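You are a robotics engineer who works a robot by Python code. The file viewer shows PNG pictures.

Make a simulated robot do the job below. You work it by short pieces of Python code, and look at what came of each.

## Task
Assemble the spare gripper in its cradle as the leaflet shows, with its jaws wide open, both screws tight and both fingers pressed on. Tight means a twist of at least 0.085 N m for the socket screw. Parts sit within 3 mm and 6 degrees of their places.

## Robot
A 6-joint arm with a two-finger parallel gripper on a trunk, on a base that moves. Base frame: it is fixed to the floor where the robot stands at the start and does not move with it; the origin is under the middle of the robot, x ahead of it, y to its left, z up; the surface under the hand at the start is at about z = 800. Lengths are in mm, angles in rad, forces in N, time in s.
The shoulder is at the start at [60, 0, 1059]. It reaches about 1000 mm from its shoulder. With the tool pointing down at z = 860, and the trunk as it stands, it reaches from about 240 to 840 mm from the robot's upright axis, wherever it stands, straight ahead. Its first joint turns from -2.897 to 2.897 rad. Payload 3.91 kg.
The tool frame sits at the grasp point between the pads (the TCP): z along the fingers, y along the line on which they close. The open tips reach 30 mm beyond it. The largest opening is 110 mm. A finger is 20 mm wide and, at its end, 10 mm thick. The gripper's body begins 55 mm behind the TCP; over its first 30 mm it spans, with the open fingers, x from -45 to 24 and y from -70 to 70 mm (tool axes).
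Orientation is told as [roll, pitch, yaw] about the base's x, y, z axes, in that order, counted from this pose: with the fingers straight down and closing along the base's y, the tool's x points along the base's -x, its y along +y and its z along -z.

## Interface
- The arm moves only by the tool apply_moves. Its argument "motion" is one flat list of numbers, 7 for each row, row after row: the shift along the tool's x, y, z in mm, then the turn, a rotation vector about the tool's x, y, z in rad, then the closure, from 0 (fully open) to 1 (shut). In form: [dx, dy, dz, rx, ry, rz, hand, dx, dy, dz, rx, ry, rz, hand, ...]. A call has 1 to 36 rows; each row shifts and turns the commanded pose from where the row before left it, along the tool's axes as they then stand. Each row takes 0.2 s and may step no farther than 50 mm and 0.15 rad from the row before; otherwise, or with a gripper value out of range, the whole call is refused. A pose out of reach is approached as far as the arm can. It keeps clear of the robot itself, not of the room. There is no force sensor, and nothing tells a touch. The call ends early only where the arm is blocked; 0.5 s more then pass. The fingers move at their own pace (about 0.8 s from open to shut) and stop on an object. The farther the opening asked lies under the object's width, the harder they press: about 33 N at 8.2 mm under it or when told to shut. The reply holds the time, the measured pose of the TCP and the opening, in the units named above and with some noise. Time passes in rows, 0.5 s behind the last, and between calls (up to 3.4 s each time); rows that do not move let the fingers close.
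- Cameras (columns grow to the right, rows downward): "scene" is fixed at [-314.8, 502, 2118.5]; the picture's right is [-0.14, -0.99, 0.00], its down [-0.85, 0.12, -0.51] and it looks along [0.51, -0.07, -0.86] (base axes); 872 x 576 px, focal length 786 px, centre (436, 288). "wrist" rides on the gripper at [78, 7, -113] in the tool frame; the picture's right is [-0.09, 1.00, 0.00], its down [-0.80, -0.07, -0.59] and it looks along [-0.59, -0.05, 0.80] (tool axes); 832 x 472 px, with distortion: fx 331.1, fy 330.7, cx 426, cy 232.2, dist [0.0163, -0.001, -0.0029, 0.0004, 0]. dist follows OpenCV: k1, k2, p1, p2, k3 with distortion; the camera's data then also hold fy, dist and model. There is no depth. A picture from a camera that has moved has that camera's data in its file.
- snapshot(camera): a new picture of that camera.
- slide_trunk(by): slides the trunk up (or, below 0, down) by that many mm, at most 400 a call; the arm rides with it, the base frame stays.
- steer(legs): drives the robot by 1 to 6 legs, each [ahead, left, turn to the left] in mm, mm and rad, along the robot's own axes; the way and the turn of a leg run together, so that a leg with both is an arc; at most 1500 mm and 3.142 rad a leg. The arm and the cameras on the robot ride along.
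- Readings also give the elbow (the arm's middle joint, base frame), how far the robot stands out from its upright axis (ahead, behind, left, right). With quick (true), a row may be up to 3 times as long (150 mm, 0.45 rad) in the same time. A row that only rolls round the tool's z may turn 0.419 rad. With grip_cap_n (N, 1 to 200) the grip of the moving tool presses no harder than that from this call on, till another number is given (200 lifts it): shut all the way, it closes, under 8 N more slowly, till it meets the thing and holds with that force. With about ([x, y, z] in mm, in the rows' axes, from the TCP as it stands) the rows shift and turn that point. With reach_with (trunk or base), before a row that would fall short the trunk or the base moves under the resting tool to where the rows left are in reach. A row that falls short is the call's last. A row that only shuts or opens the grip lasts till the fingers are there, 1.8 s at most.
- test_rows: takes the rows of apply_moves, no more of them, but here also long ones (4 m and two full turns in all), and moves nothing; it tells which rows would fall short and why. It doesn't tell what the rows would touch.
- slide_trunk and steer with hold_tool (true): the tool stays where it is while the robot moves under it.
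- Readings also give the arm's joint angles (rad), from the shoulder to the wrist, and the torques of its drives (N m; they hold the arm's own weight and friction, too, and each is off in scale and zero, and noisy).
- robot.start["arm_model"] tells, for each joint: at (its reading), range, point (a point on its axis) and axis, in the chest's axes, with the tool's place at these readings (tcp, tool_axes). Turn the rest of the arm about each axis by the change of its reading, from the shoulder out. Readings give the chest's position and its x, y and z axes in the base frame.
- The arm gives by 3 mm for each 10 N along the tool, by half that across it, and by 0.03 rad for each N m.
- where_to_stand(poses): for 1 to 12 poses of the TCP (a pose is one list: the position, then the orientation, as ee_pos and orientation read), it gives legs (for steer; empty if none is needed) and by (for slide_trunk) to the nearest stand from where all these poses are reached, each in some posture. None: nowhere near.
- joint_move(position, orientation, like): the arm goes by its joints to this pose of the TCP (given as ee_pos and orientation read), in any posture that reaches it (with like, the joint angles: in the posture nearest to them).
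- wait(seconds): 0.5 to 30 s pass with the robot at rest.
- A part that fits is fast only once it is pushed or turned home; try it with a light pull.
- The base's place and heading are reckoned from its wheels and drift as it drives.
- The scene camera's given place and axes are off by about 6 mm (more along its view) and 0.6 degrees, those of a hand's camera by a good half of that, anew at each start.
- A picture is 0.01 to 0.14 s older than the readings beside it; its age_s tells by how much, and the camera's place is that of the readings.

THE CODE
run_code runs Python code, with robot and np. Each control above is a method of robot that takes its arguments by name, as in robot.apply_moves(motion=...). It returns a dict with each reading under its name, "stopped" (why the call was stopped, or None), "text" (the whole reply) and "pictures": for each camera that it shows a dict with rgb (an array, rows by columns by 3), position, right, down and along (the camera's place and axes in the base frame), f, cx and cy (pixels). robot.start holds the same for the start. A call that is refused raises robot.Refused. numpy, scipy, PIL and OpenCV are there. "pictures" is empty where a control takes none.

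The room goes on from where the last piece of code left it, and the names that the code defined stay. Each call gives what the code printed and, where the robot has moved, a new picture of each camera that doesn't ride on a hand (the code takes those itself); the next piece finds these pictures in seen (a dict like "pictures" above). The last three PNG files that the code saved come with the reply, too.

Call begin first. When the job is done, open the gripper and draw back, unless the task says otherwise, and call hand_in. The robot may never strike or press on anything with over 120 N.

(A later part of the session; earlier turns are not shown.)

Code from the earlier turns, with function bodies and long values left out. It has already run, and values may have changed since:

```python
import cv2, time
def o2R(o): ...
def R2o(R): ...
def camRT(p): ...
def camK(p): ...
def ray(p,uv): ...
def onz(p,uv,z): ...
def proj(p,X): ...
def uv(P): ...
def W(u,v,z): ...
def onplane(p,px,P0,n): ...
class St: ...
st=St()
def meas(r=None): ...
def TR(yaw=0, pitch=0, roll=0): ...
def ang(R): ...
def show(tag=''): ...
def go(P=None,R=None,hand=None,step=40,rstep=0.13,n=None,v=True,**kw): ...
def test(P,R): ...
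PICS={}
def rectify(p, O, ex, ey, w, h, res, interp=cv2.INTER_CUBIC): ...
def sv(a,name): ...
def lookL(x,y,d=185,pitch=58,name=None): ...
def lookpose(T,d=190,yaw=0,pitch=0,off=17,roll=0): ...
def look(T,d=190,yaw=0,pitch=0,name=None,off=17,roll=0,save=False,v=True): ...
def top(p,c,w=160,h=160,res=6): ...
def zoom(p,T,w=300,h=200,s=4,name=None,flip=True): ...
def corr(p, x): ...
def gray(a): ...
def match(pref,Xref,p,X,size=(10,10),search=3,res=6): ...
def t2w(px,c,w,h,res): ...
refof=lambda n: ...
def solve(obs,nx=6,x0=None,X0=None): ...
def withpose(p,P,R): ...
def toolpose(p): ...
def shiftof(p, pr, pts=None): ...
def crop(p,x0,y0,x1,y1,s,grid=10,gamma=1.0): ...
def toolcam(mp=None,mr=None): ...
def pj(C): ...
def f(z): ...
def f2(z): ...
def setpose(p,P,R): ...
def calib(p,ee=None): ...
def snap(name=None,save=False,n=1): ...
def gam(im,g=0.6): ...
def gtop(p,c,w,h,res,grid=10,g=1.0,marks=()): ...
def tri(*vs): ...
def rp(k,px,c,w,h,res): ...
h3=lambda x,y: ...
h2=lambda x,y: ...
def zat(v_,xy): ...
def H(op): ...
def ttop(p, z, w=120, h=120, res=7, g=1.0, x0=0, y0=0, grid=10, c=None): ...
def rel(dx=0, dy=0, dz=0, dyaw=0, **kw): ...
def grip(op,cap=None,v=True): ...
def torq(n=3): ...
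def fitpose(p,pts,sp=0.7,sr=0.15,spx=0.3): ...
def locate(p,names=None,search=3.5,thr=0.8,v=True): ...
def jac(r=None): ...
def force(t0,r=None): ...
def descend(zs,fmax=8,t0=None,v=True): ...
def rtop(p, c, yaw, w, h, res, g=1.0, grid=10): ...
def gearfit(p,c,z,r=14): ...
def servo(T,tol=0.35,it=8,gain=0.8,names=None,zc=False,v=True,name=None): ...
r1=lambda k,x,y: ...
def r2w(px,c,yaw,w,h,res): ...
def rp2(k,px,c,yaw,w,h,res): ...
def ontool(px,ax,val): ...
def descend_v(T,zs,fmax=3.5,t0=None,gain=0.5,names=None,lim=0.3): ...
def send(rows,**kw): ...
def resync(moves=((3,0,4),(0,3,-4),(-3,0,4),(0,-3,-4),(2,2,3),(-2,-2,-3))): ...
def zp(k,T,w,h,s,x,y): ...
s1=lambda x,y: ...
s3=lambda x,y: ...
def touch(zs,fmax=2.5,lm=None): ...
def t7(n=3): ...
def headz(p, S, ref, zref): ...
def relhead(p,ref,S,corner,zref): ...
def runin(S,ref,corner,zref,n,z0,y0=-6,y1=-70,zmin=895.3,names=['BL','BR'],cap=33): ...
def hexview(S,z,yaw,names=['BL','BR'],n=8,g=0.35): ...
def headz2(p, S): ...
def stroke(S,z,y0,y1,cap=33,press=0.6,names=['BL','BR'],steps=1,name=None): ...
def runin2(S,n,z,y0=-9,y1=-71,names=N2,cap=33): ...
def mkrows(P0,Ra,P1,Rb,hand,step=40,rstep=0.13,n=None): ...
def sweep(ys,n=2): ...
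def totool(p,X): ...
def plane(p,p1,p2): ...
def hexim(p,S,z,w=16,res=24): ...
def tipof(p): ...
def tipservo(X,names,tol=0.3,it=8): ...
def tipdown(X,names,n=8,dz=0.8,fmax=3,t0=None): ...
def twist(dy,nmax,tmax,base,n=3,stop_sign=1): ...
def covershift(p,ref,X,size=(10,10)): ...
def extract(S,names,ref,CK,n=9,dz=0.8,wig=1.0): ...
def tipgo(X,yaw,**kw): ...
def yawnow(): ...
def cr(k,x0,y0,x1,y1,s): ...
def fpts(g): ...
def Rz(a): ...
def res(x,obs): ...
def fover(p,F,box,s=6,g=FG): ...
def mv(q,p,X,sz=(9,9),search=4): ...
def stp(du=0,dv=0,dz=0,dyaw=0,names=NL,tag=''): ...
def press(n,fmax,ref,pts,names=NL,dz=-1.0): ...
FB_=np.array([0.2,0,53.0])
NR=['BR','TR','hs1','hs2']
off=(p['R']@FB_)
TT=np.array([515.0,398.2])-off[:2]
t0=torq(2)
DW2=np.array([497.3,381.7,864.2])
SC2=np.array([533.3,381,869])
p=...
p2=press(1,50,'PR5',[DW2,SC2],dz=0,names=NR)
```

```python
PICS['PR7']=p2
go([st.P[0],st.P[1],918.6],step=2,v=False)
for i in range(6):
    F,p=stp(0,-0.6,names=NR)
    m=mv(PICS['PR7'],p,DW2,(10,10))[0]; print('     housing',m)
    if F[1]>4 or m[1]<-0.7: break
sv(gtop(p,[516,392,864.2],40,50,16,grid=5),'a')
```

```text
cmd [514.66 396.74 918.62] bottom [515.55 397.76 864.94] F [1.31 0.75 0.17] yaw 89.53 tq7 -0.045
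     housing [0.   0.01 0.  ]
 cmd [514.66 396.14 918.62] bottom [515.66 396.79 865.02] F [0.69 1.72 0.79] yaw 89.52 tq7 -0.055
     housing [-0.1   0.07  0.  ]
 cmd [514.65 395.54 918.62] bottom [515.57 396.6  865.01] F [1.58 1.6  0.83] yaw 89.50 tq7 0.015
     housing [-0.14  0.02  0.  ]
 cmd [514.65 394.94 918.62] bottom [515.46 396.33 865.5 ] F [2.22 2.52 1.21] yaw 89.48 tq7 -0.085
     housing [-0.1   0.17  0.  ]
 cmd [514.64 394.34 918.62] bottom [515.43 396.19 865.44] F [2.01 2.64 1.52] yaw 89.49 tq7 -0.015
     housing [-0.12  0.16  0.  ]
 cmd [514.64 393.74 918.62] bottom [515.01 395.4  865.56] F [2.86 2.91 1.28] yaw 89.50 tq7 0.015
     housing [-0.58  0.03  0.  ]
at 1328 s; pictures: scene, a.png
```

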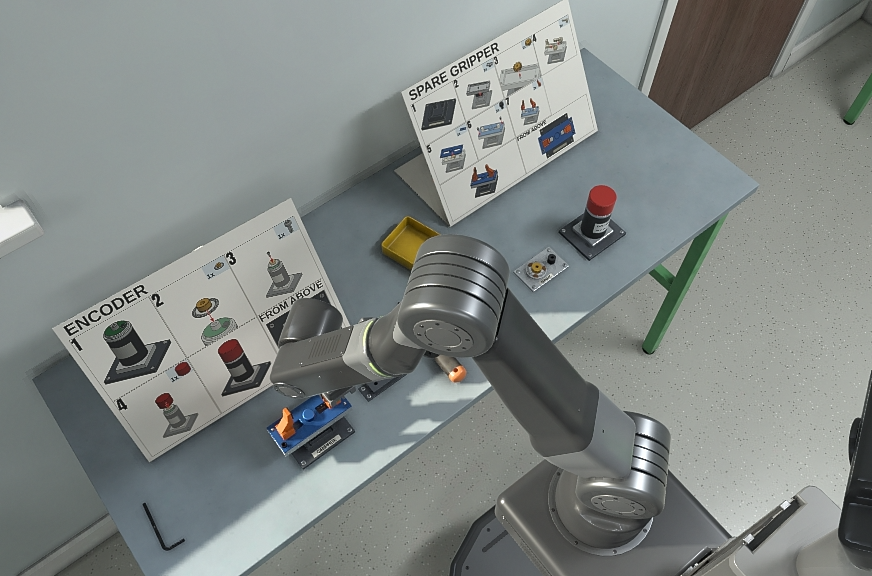

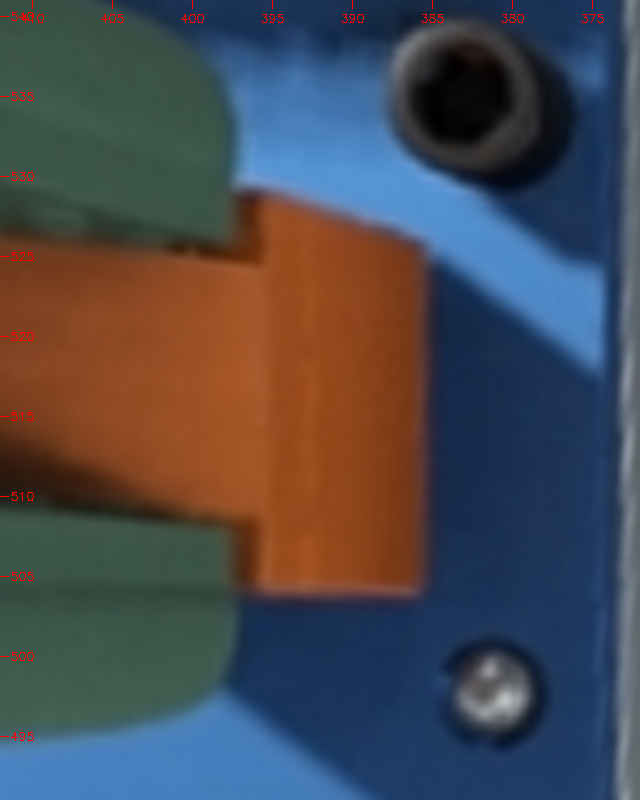

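```python
F,p=stp(0.3,-0.6,names=NR); print(mv(PICS['PR7'],p,DW2,(10,10)))
F,p=stp(0.2,0.6,names=NR); print(mv(PICS['PR7'],p,DW2,(10,10)))
F,p=stp(0,0.4,-0.5,names=NR); print(mv(PICS['PR7'],p,DW2,(10,10)))
grip(18,cap=10); grip(32,cap=200)
go(st.P+[0,0,15],step=8)
go(st.P+[0,0,65],step=20)
p=snap('PR8',n=2); locate(p,NR); sv(crop(p,320,50,520,270,4),'a')
```

```text
cmd [514.93 393.14 918.62] bottom [515.19 394.84 865.5 ] F [0.86 3.21 2.81] yaw 89.52 tq7 0.085
(array([-0.48, -0.11,  0.  ]), 0.99)
 cmd [515.14 393.73 918.62] bottom [515.19 394.85 865.52] F [0.68 2.66 2.24] yaw 89.53 tq7 -0.005
(array([-0.47, -0.09,  0.  ]), 0.99)
 cmd [515.14 394.13 918.12] bottom [515.14 394.83 865.4 ] F [0.86 3.18 2.05] yaw 89.55 tq7 -0.005
(array([-0.52, -0.17,  0.  ]), 0.99)
grip meas [515.19 394.04 918.1 ] [89.62 -0.06  0.17] | err [ 0.05 -0.09 -0.02] [-0.04  0.18  0.11] open 19.8 q [-0.67  0.73  0.    1.63  0.    0.79 -0.92]
grip meas [515.51 394.2  918.3 ] [89.62 -0.17  0.23] | err [0.37 0.07 0.18] [-0.15  0.24  0.11] open 31.8 q [-0.67  0.73  0.    1.63  0.    0.79 -0.92]
 meas [514.49 395.02 933.6 ] [89.62 -0.17  0.17] | err [-0.65  0.89  0.48] [-0.15  0.18  0.11] open 31.8 q [-0.67  0.7   0.    1.62  0.    0.83 -0.92]
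 meas [513.46 393.65 999.6 ] [89.62 -0.06  0.17] | err [-1.67 -0.5   1.48] [-0.04  0.18  0.11] open 31.8 q [-0.67  0.58  0.    1.57  0.    0.99 -0.92]
locate [('BR', 0.92), ('TR', 0.84)] shift [0.38 0.25 0.11] res [-0. -0. -0.  0.] -> P [514.51 394.46 998.89] [89.54  0.02  0.04] P-cmd [-0.62  0.3   0.77]
at 1333 s; pictures: scene, a.png
```

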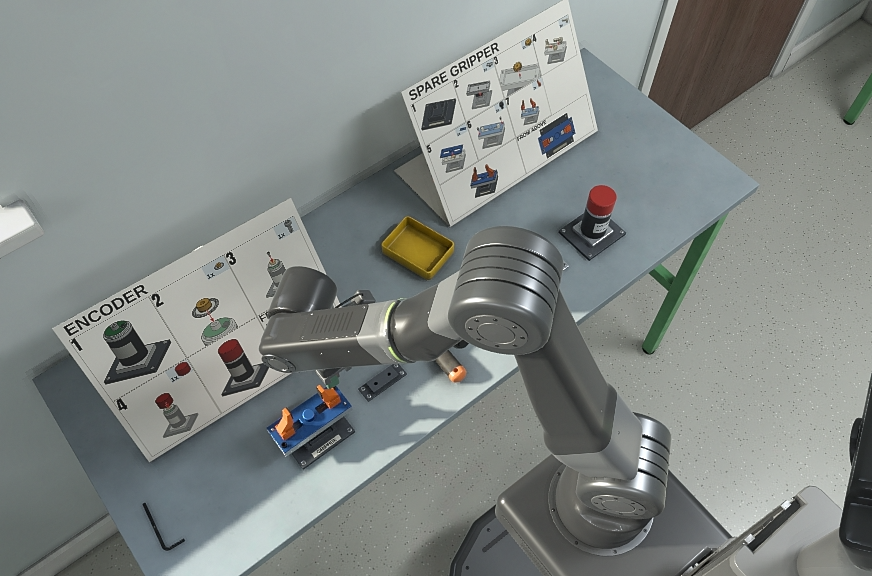

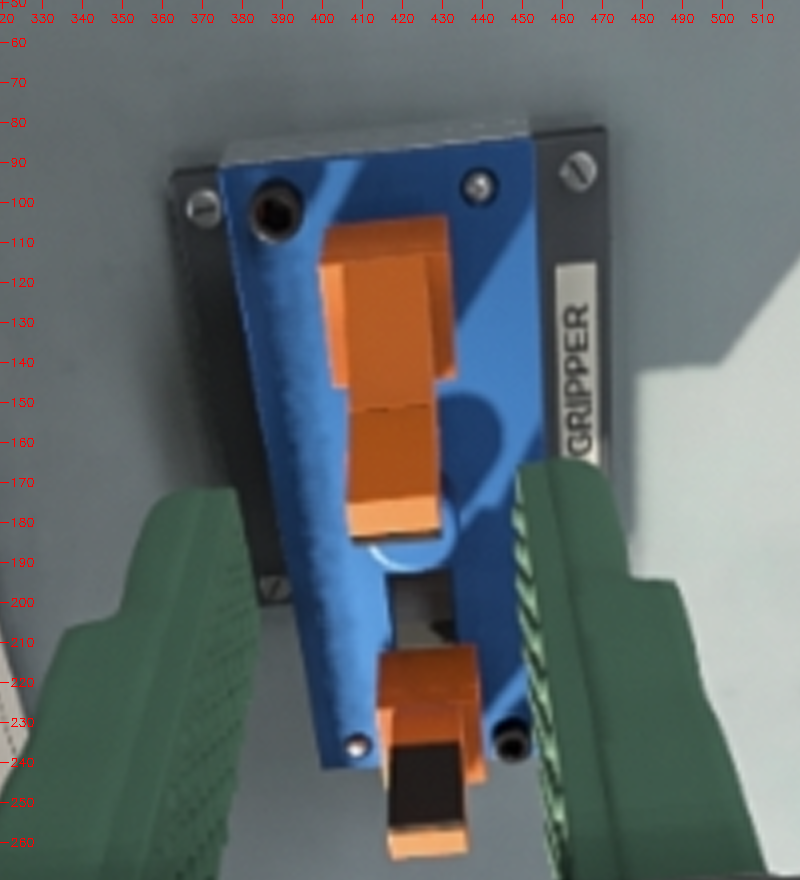

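```python
grip(108)
go([535,420,1005],TR(0),step=25,rstep=0.12)
go([545,432,985],step=20)
p=snap('Z0',n=3); locate(p); sv(gtop(p,[516,442.5,864.2],170,110,7),'a')
P,R=lookpose([516,442.5,870],215,0,35,17,0); print(P, test(P,R))
```

```text
grip meas [514.85 395.05 999.2 ] [89.68 -0.17  0.23] | err [-0.28  0.89  1.08] [-0.15  0.24  0.17] open 108.8 q [-0.67  0.58  0.    1.57  0.    0.99 -0.92]
 meas [ 534.23  420.68 1005.2 ] [-0.28 -0.   -0.23] | err [-0.76  0.67  0.19] [-0.21  0.01 -0.29] open 108.8 q [-0.69  0.63  0.    1.47 -0.    1.04  0.67]
 meas [545.86 432.55 985.7 ] [-0.05  0.06 -0.11] | err [0.87 0.54 0.69] [-0.1  -0.05 -0.06] open 108.8 q [-0.69  0.69  0.    1.44 -0.    1.02  0.68]
locate [('hs1', 0.98), ('hs2', 0.98), ('hr1', 0.83), ('hr2', 0.89)] shift [0.28 0.73 0.39] res [ 0.2  0.   0.3 -0.  -0.1 -0.1 -0.3  0.1] -> P [545.39 433.28 985.43] [-0.1   0.07 -0.09] P-cmd [0.4  1.27 0.42]
[475.77 431.45 954.5 ] every row is in reach
at 1338 s; pictures: scene, a.png
```

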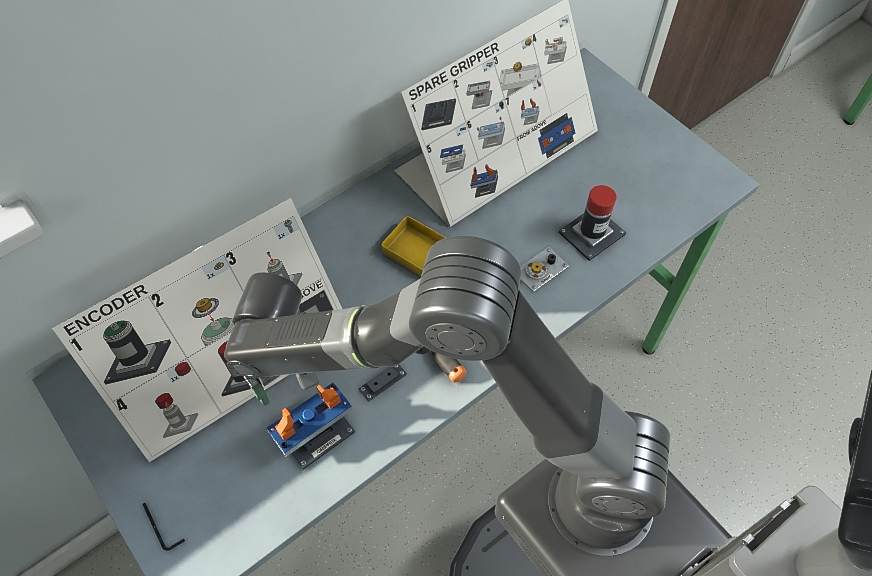

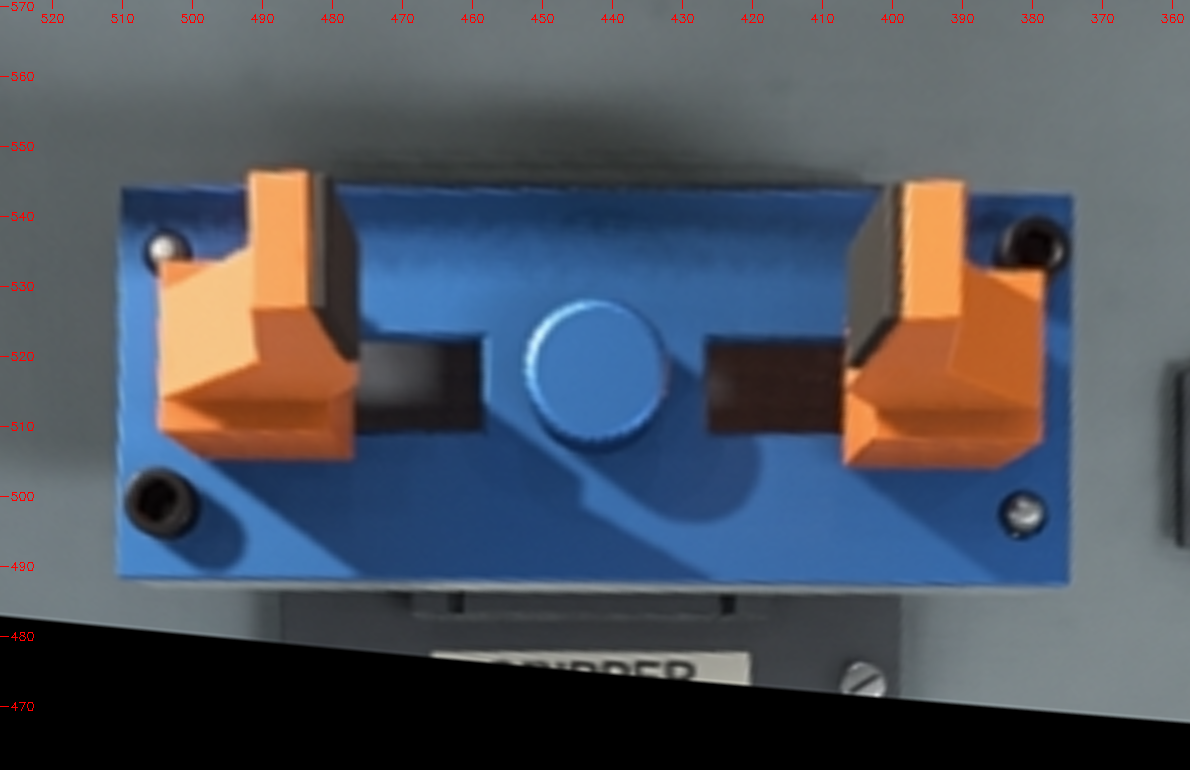

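```python
go([470,432,1000],step=25)
P,R=lookpose([516,442.5,860],255,0,42,17,0); print(P, test(P,R))
go([P[0],P[1],1000],R,step=20,rstep=0.08)
go(P,R,step=15)
p=snap('Z1',n=3); locate(p); sv(p['rgb'],'a')
im=rectify(p,np.array([488.0,442.5,865]),np.array([0,-1.,0]),np.array([0,0,-1.]),170,170,6); sv(im,'b')
sv(crop(p,310,40,540,240,5)[::-1,::-1].copy(),'c')
```

```text
meas [ 469.98  432.3  1001.3 ] [-0.11  0.11 -0.11] | err [-0.   0.3  1.3] [-0.1  -0.11 -0.12] open 108.8 q [-0.8   0.55  0.    1.63 -0.    0.96  0.78]
[431.48 431.45 959.57] every row is in reach
 meas [ 431.32  432.42 1000.1 ] [ 0.18 42.06 -0.29] | err [-0.18  0.93  0.08] [-0.19 -0.05 -0.02] open 108.8 q [-0.97  0.47  0.    2.19 -1.57  0.58  2.37]
 meas [430.49 432.79 960.  ] [ 0.18 42.06 -0.29] | err [-0.94  1.31  0.41] [-0.19 -0.05 -0.02] open 108.8 q [-0.92  0.58  0.    2.21 -1.82  0.57  2.62]
locate [('BR', 0.85), ('hs1', 0.9), ('hs2', 0.84)] shift [ 0.37 -0.22  0.33] res [-0.1 -0.  -0.1  0.   0.3  0. ] -> P [430.7  432.49 959.43] [ 0.28 42.12 -0.26] P-cmd [-0.73  1.01 -0.17]
at 1343 s; pictures: scene, a.png, b.png, c.png
```

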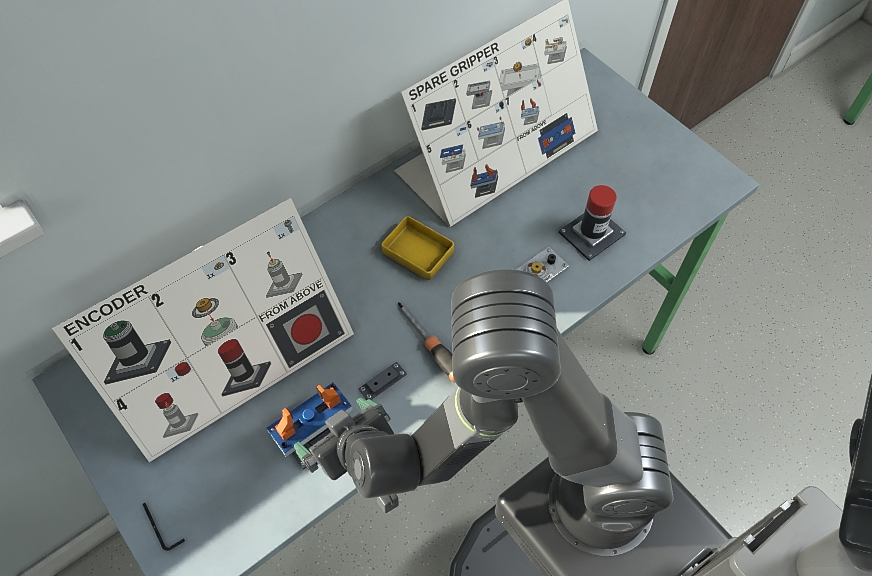

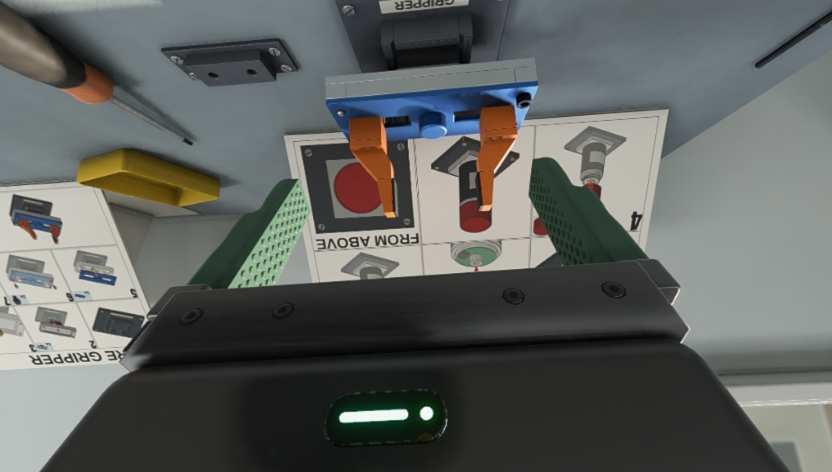

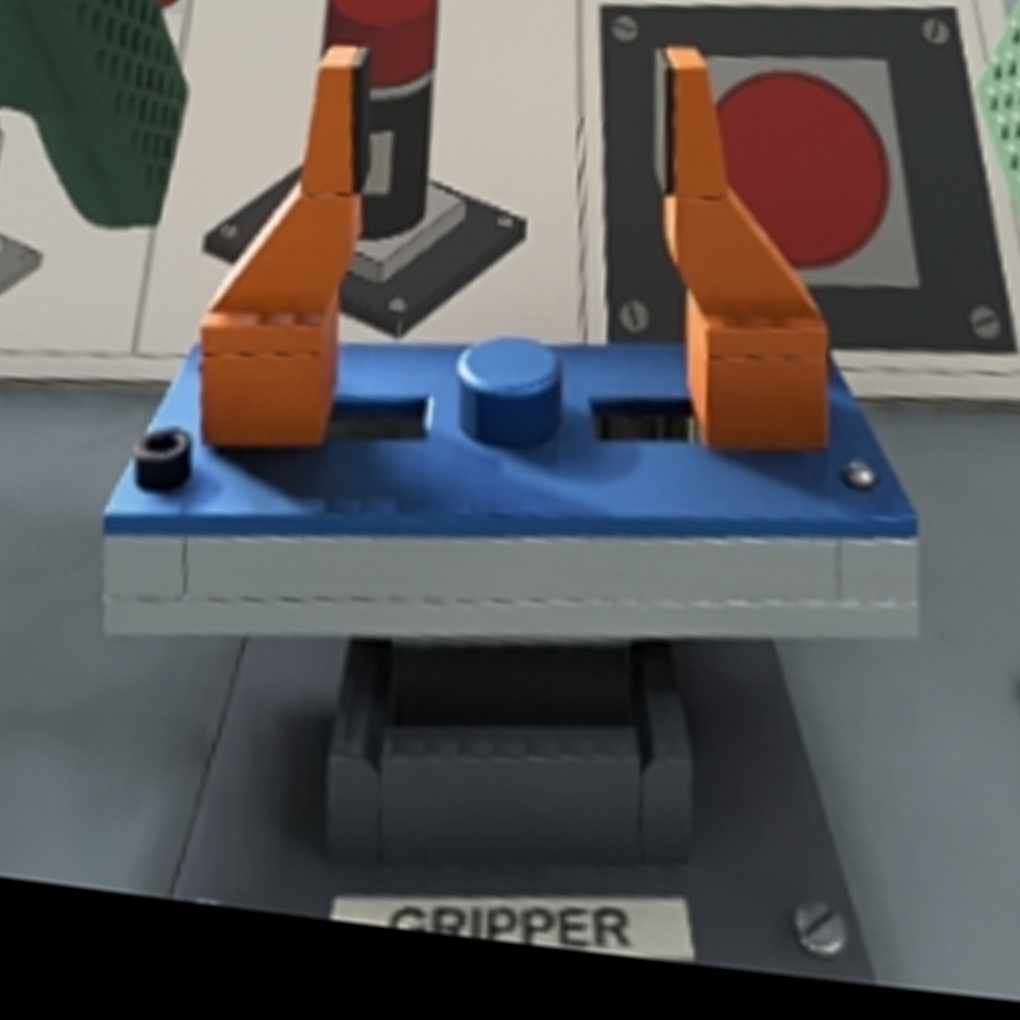

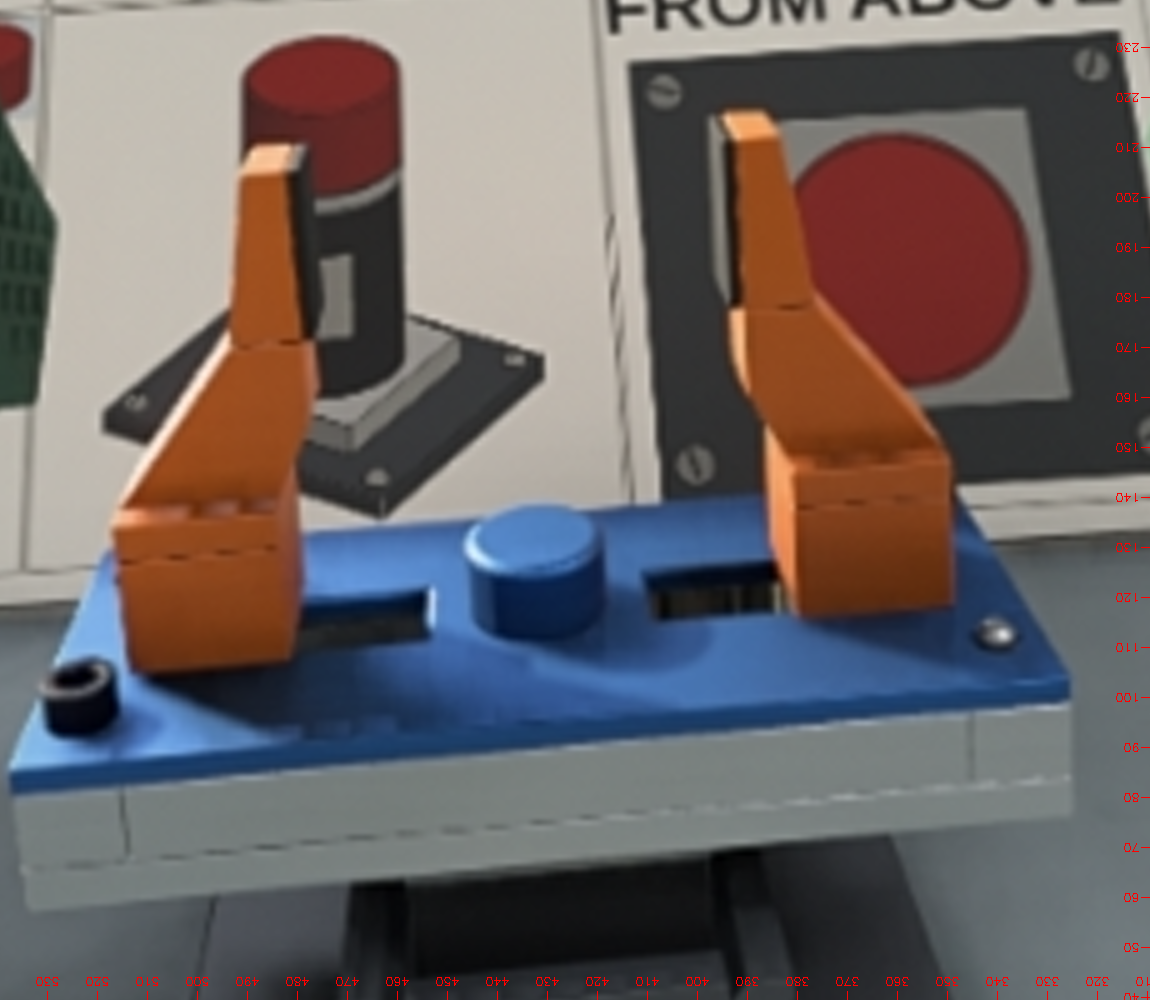

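```python
go([st.P[0],st.P[1],1010],step=20)
go([420,432,1040],TR(0),step=20,rstep=0.08)
go([340,330,1080],step=30)
grip(110)
s0=robot.start['pictures']['scene']['rgb']; s1=robot.snapshot(camera='scene')['pictures']['scene']['rgb']
sv(np.vstack([cv2.resize(x[150:576,20:700],None,fx=1.5,fy=1.5,interpolation=cv2.INTER_CUBIC) for x in (s0,s1)]),'a')
print(st.last['opening'])
```

```text
meas [ 431.1   432.43 1010.7 ] [ 0.18 42.06 -0.17] | err [-0.29  0.94  0.69] [-0.11 -0.05  0.05] open 108.8 q [-0.98  0.44  0.    2.18 -1.5   0.58  2.31]
 meas [ 422.58  433.1  1040.3 ] [-0.05 -0.23 -0.06] | err [2.56 1.1  0.34] [-0.04  0.23 -0.06] open 108.8 q [-0.87  0.41  0.    1.69  0.    1.04  0.85]
 meas [ 338.7   331.59 1080.7 ] [-0.05 -0.17 -0.06] | err [-1.34  1.6   0.72] [-0.04  0.18 -0.06] open 108.8 q [-0.86  0.07  0.    1.96  0.    1.11  0.84]
grip meas [ 338.7   331.59 1080.7 ] [-0.05 -0.17 -0.06] | err [-1.34  1.6   0.72] [-0.04  0.18 -0.06] open 108.8 q [-0.86  0.07  0.    1.95  0.    1.11  0.84]
108.8
at 1349 s; pictures: scene, a.png
```

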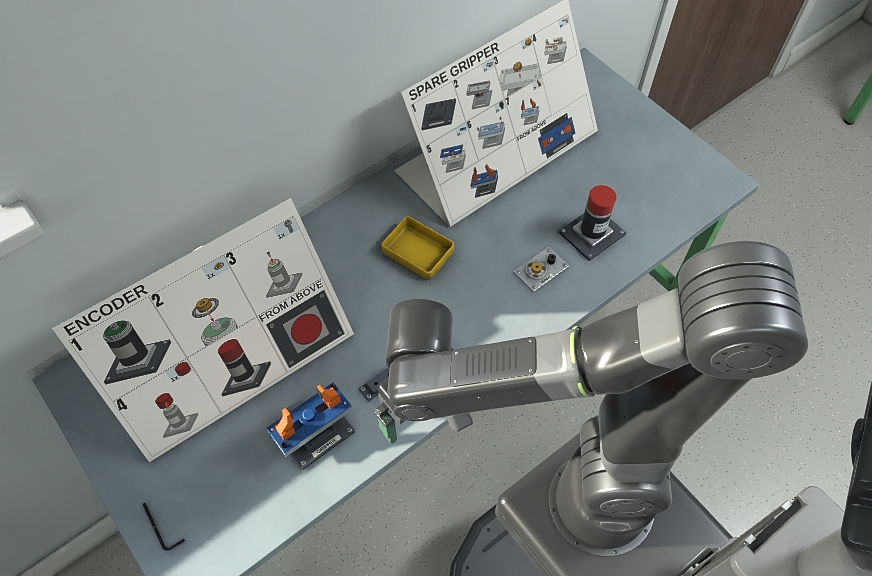

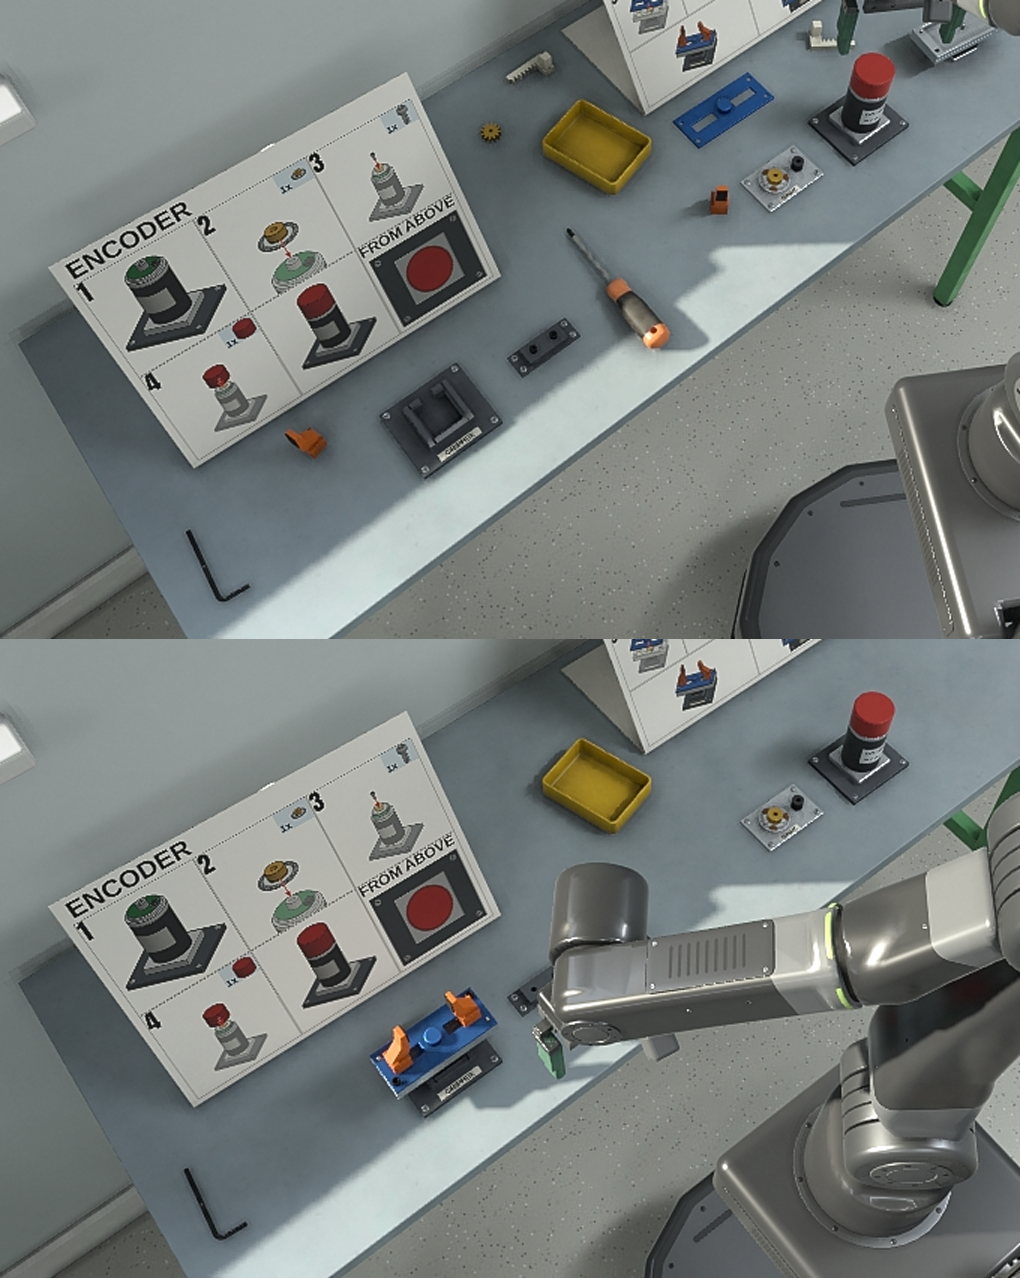

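Request:
hand_in()

```text
Handed in.
```

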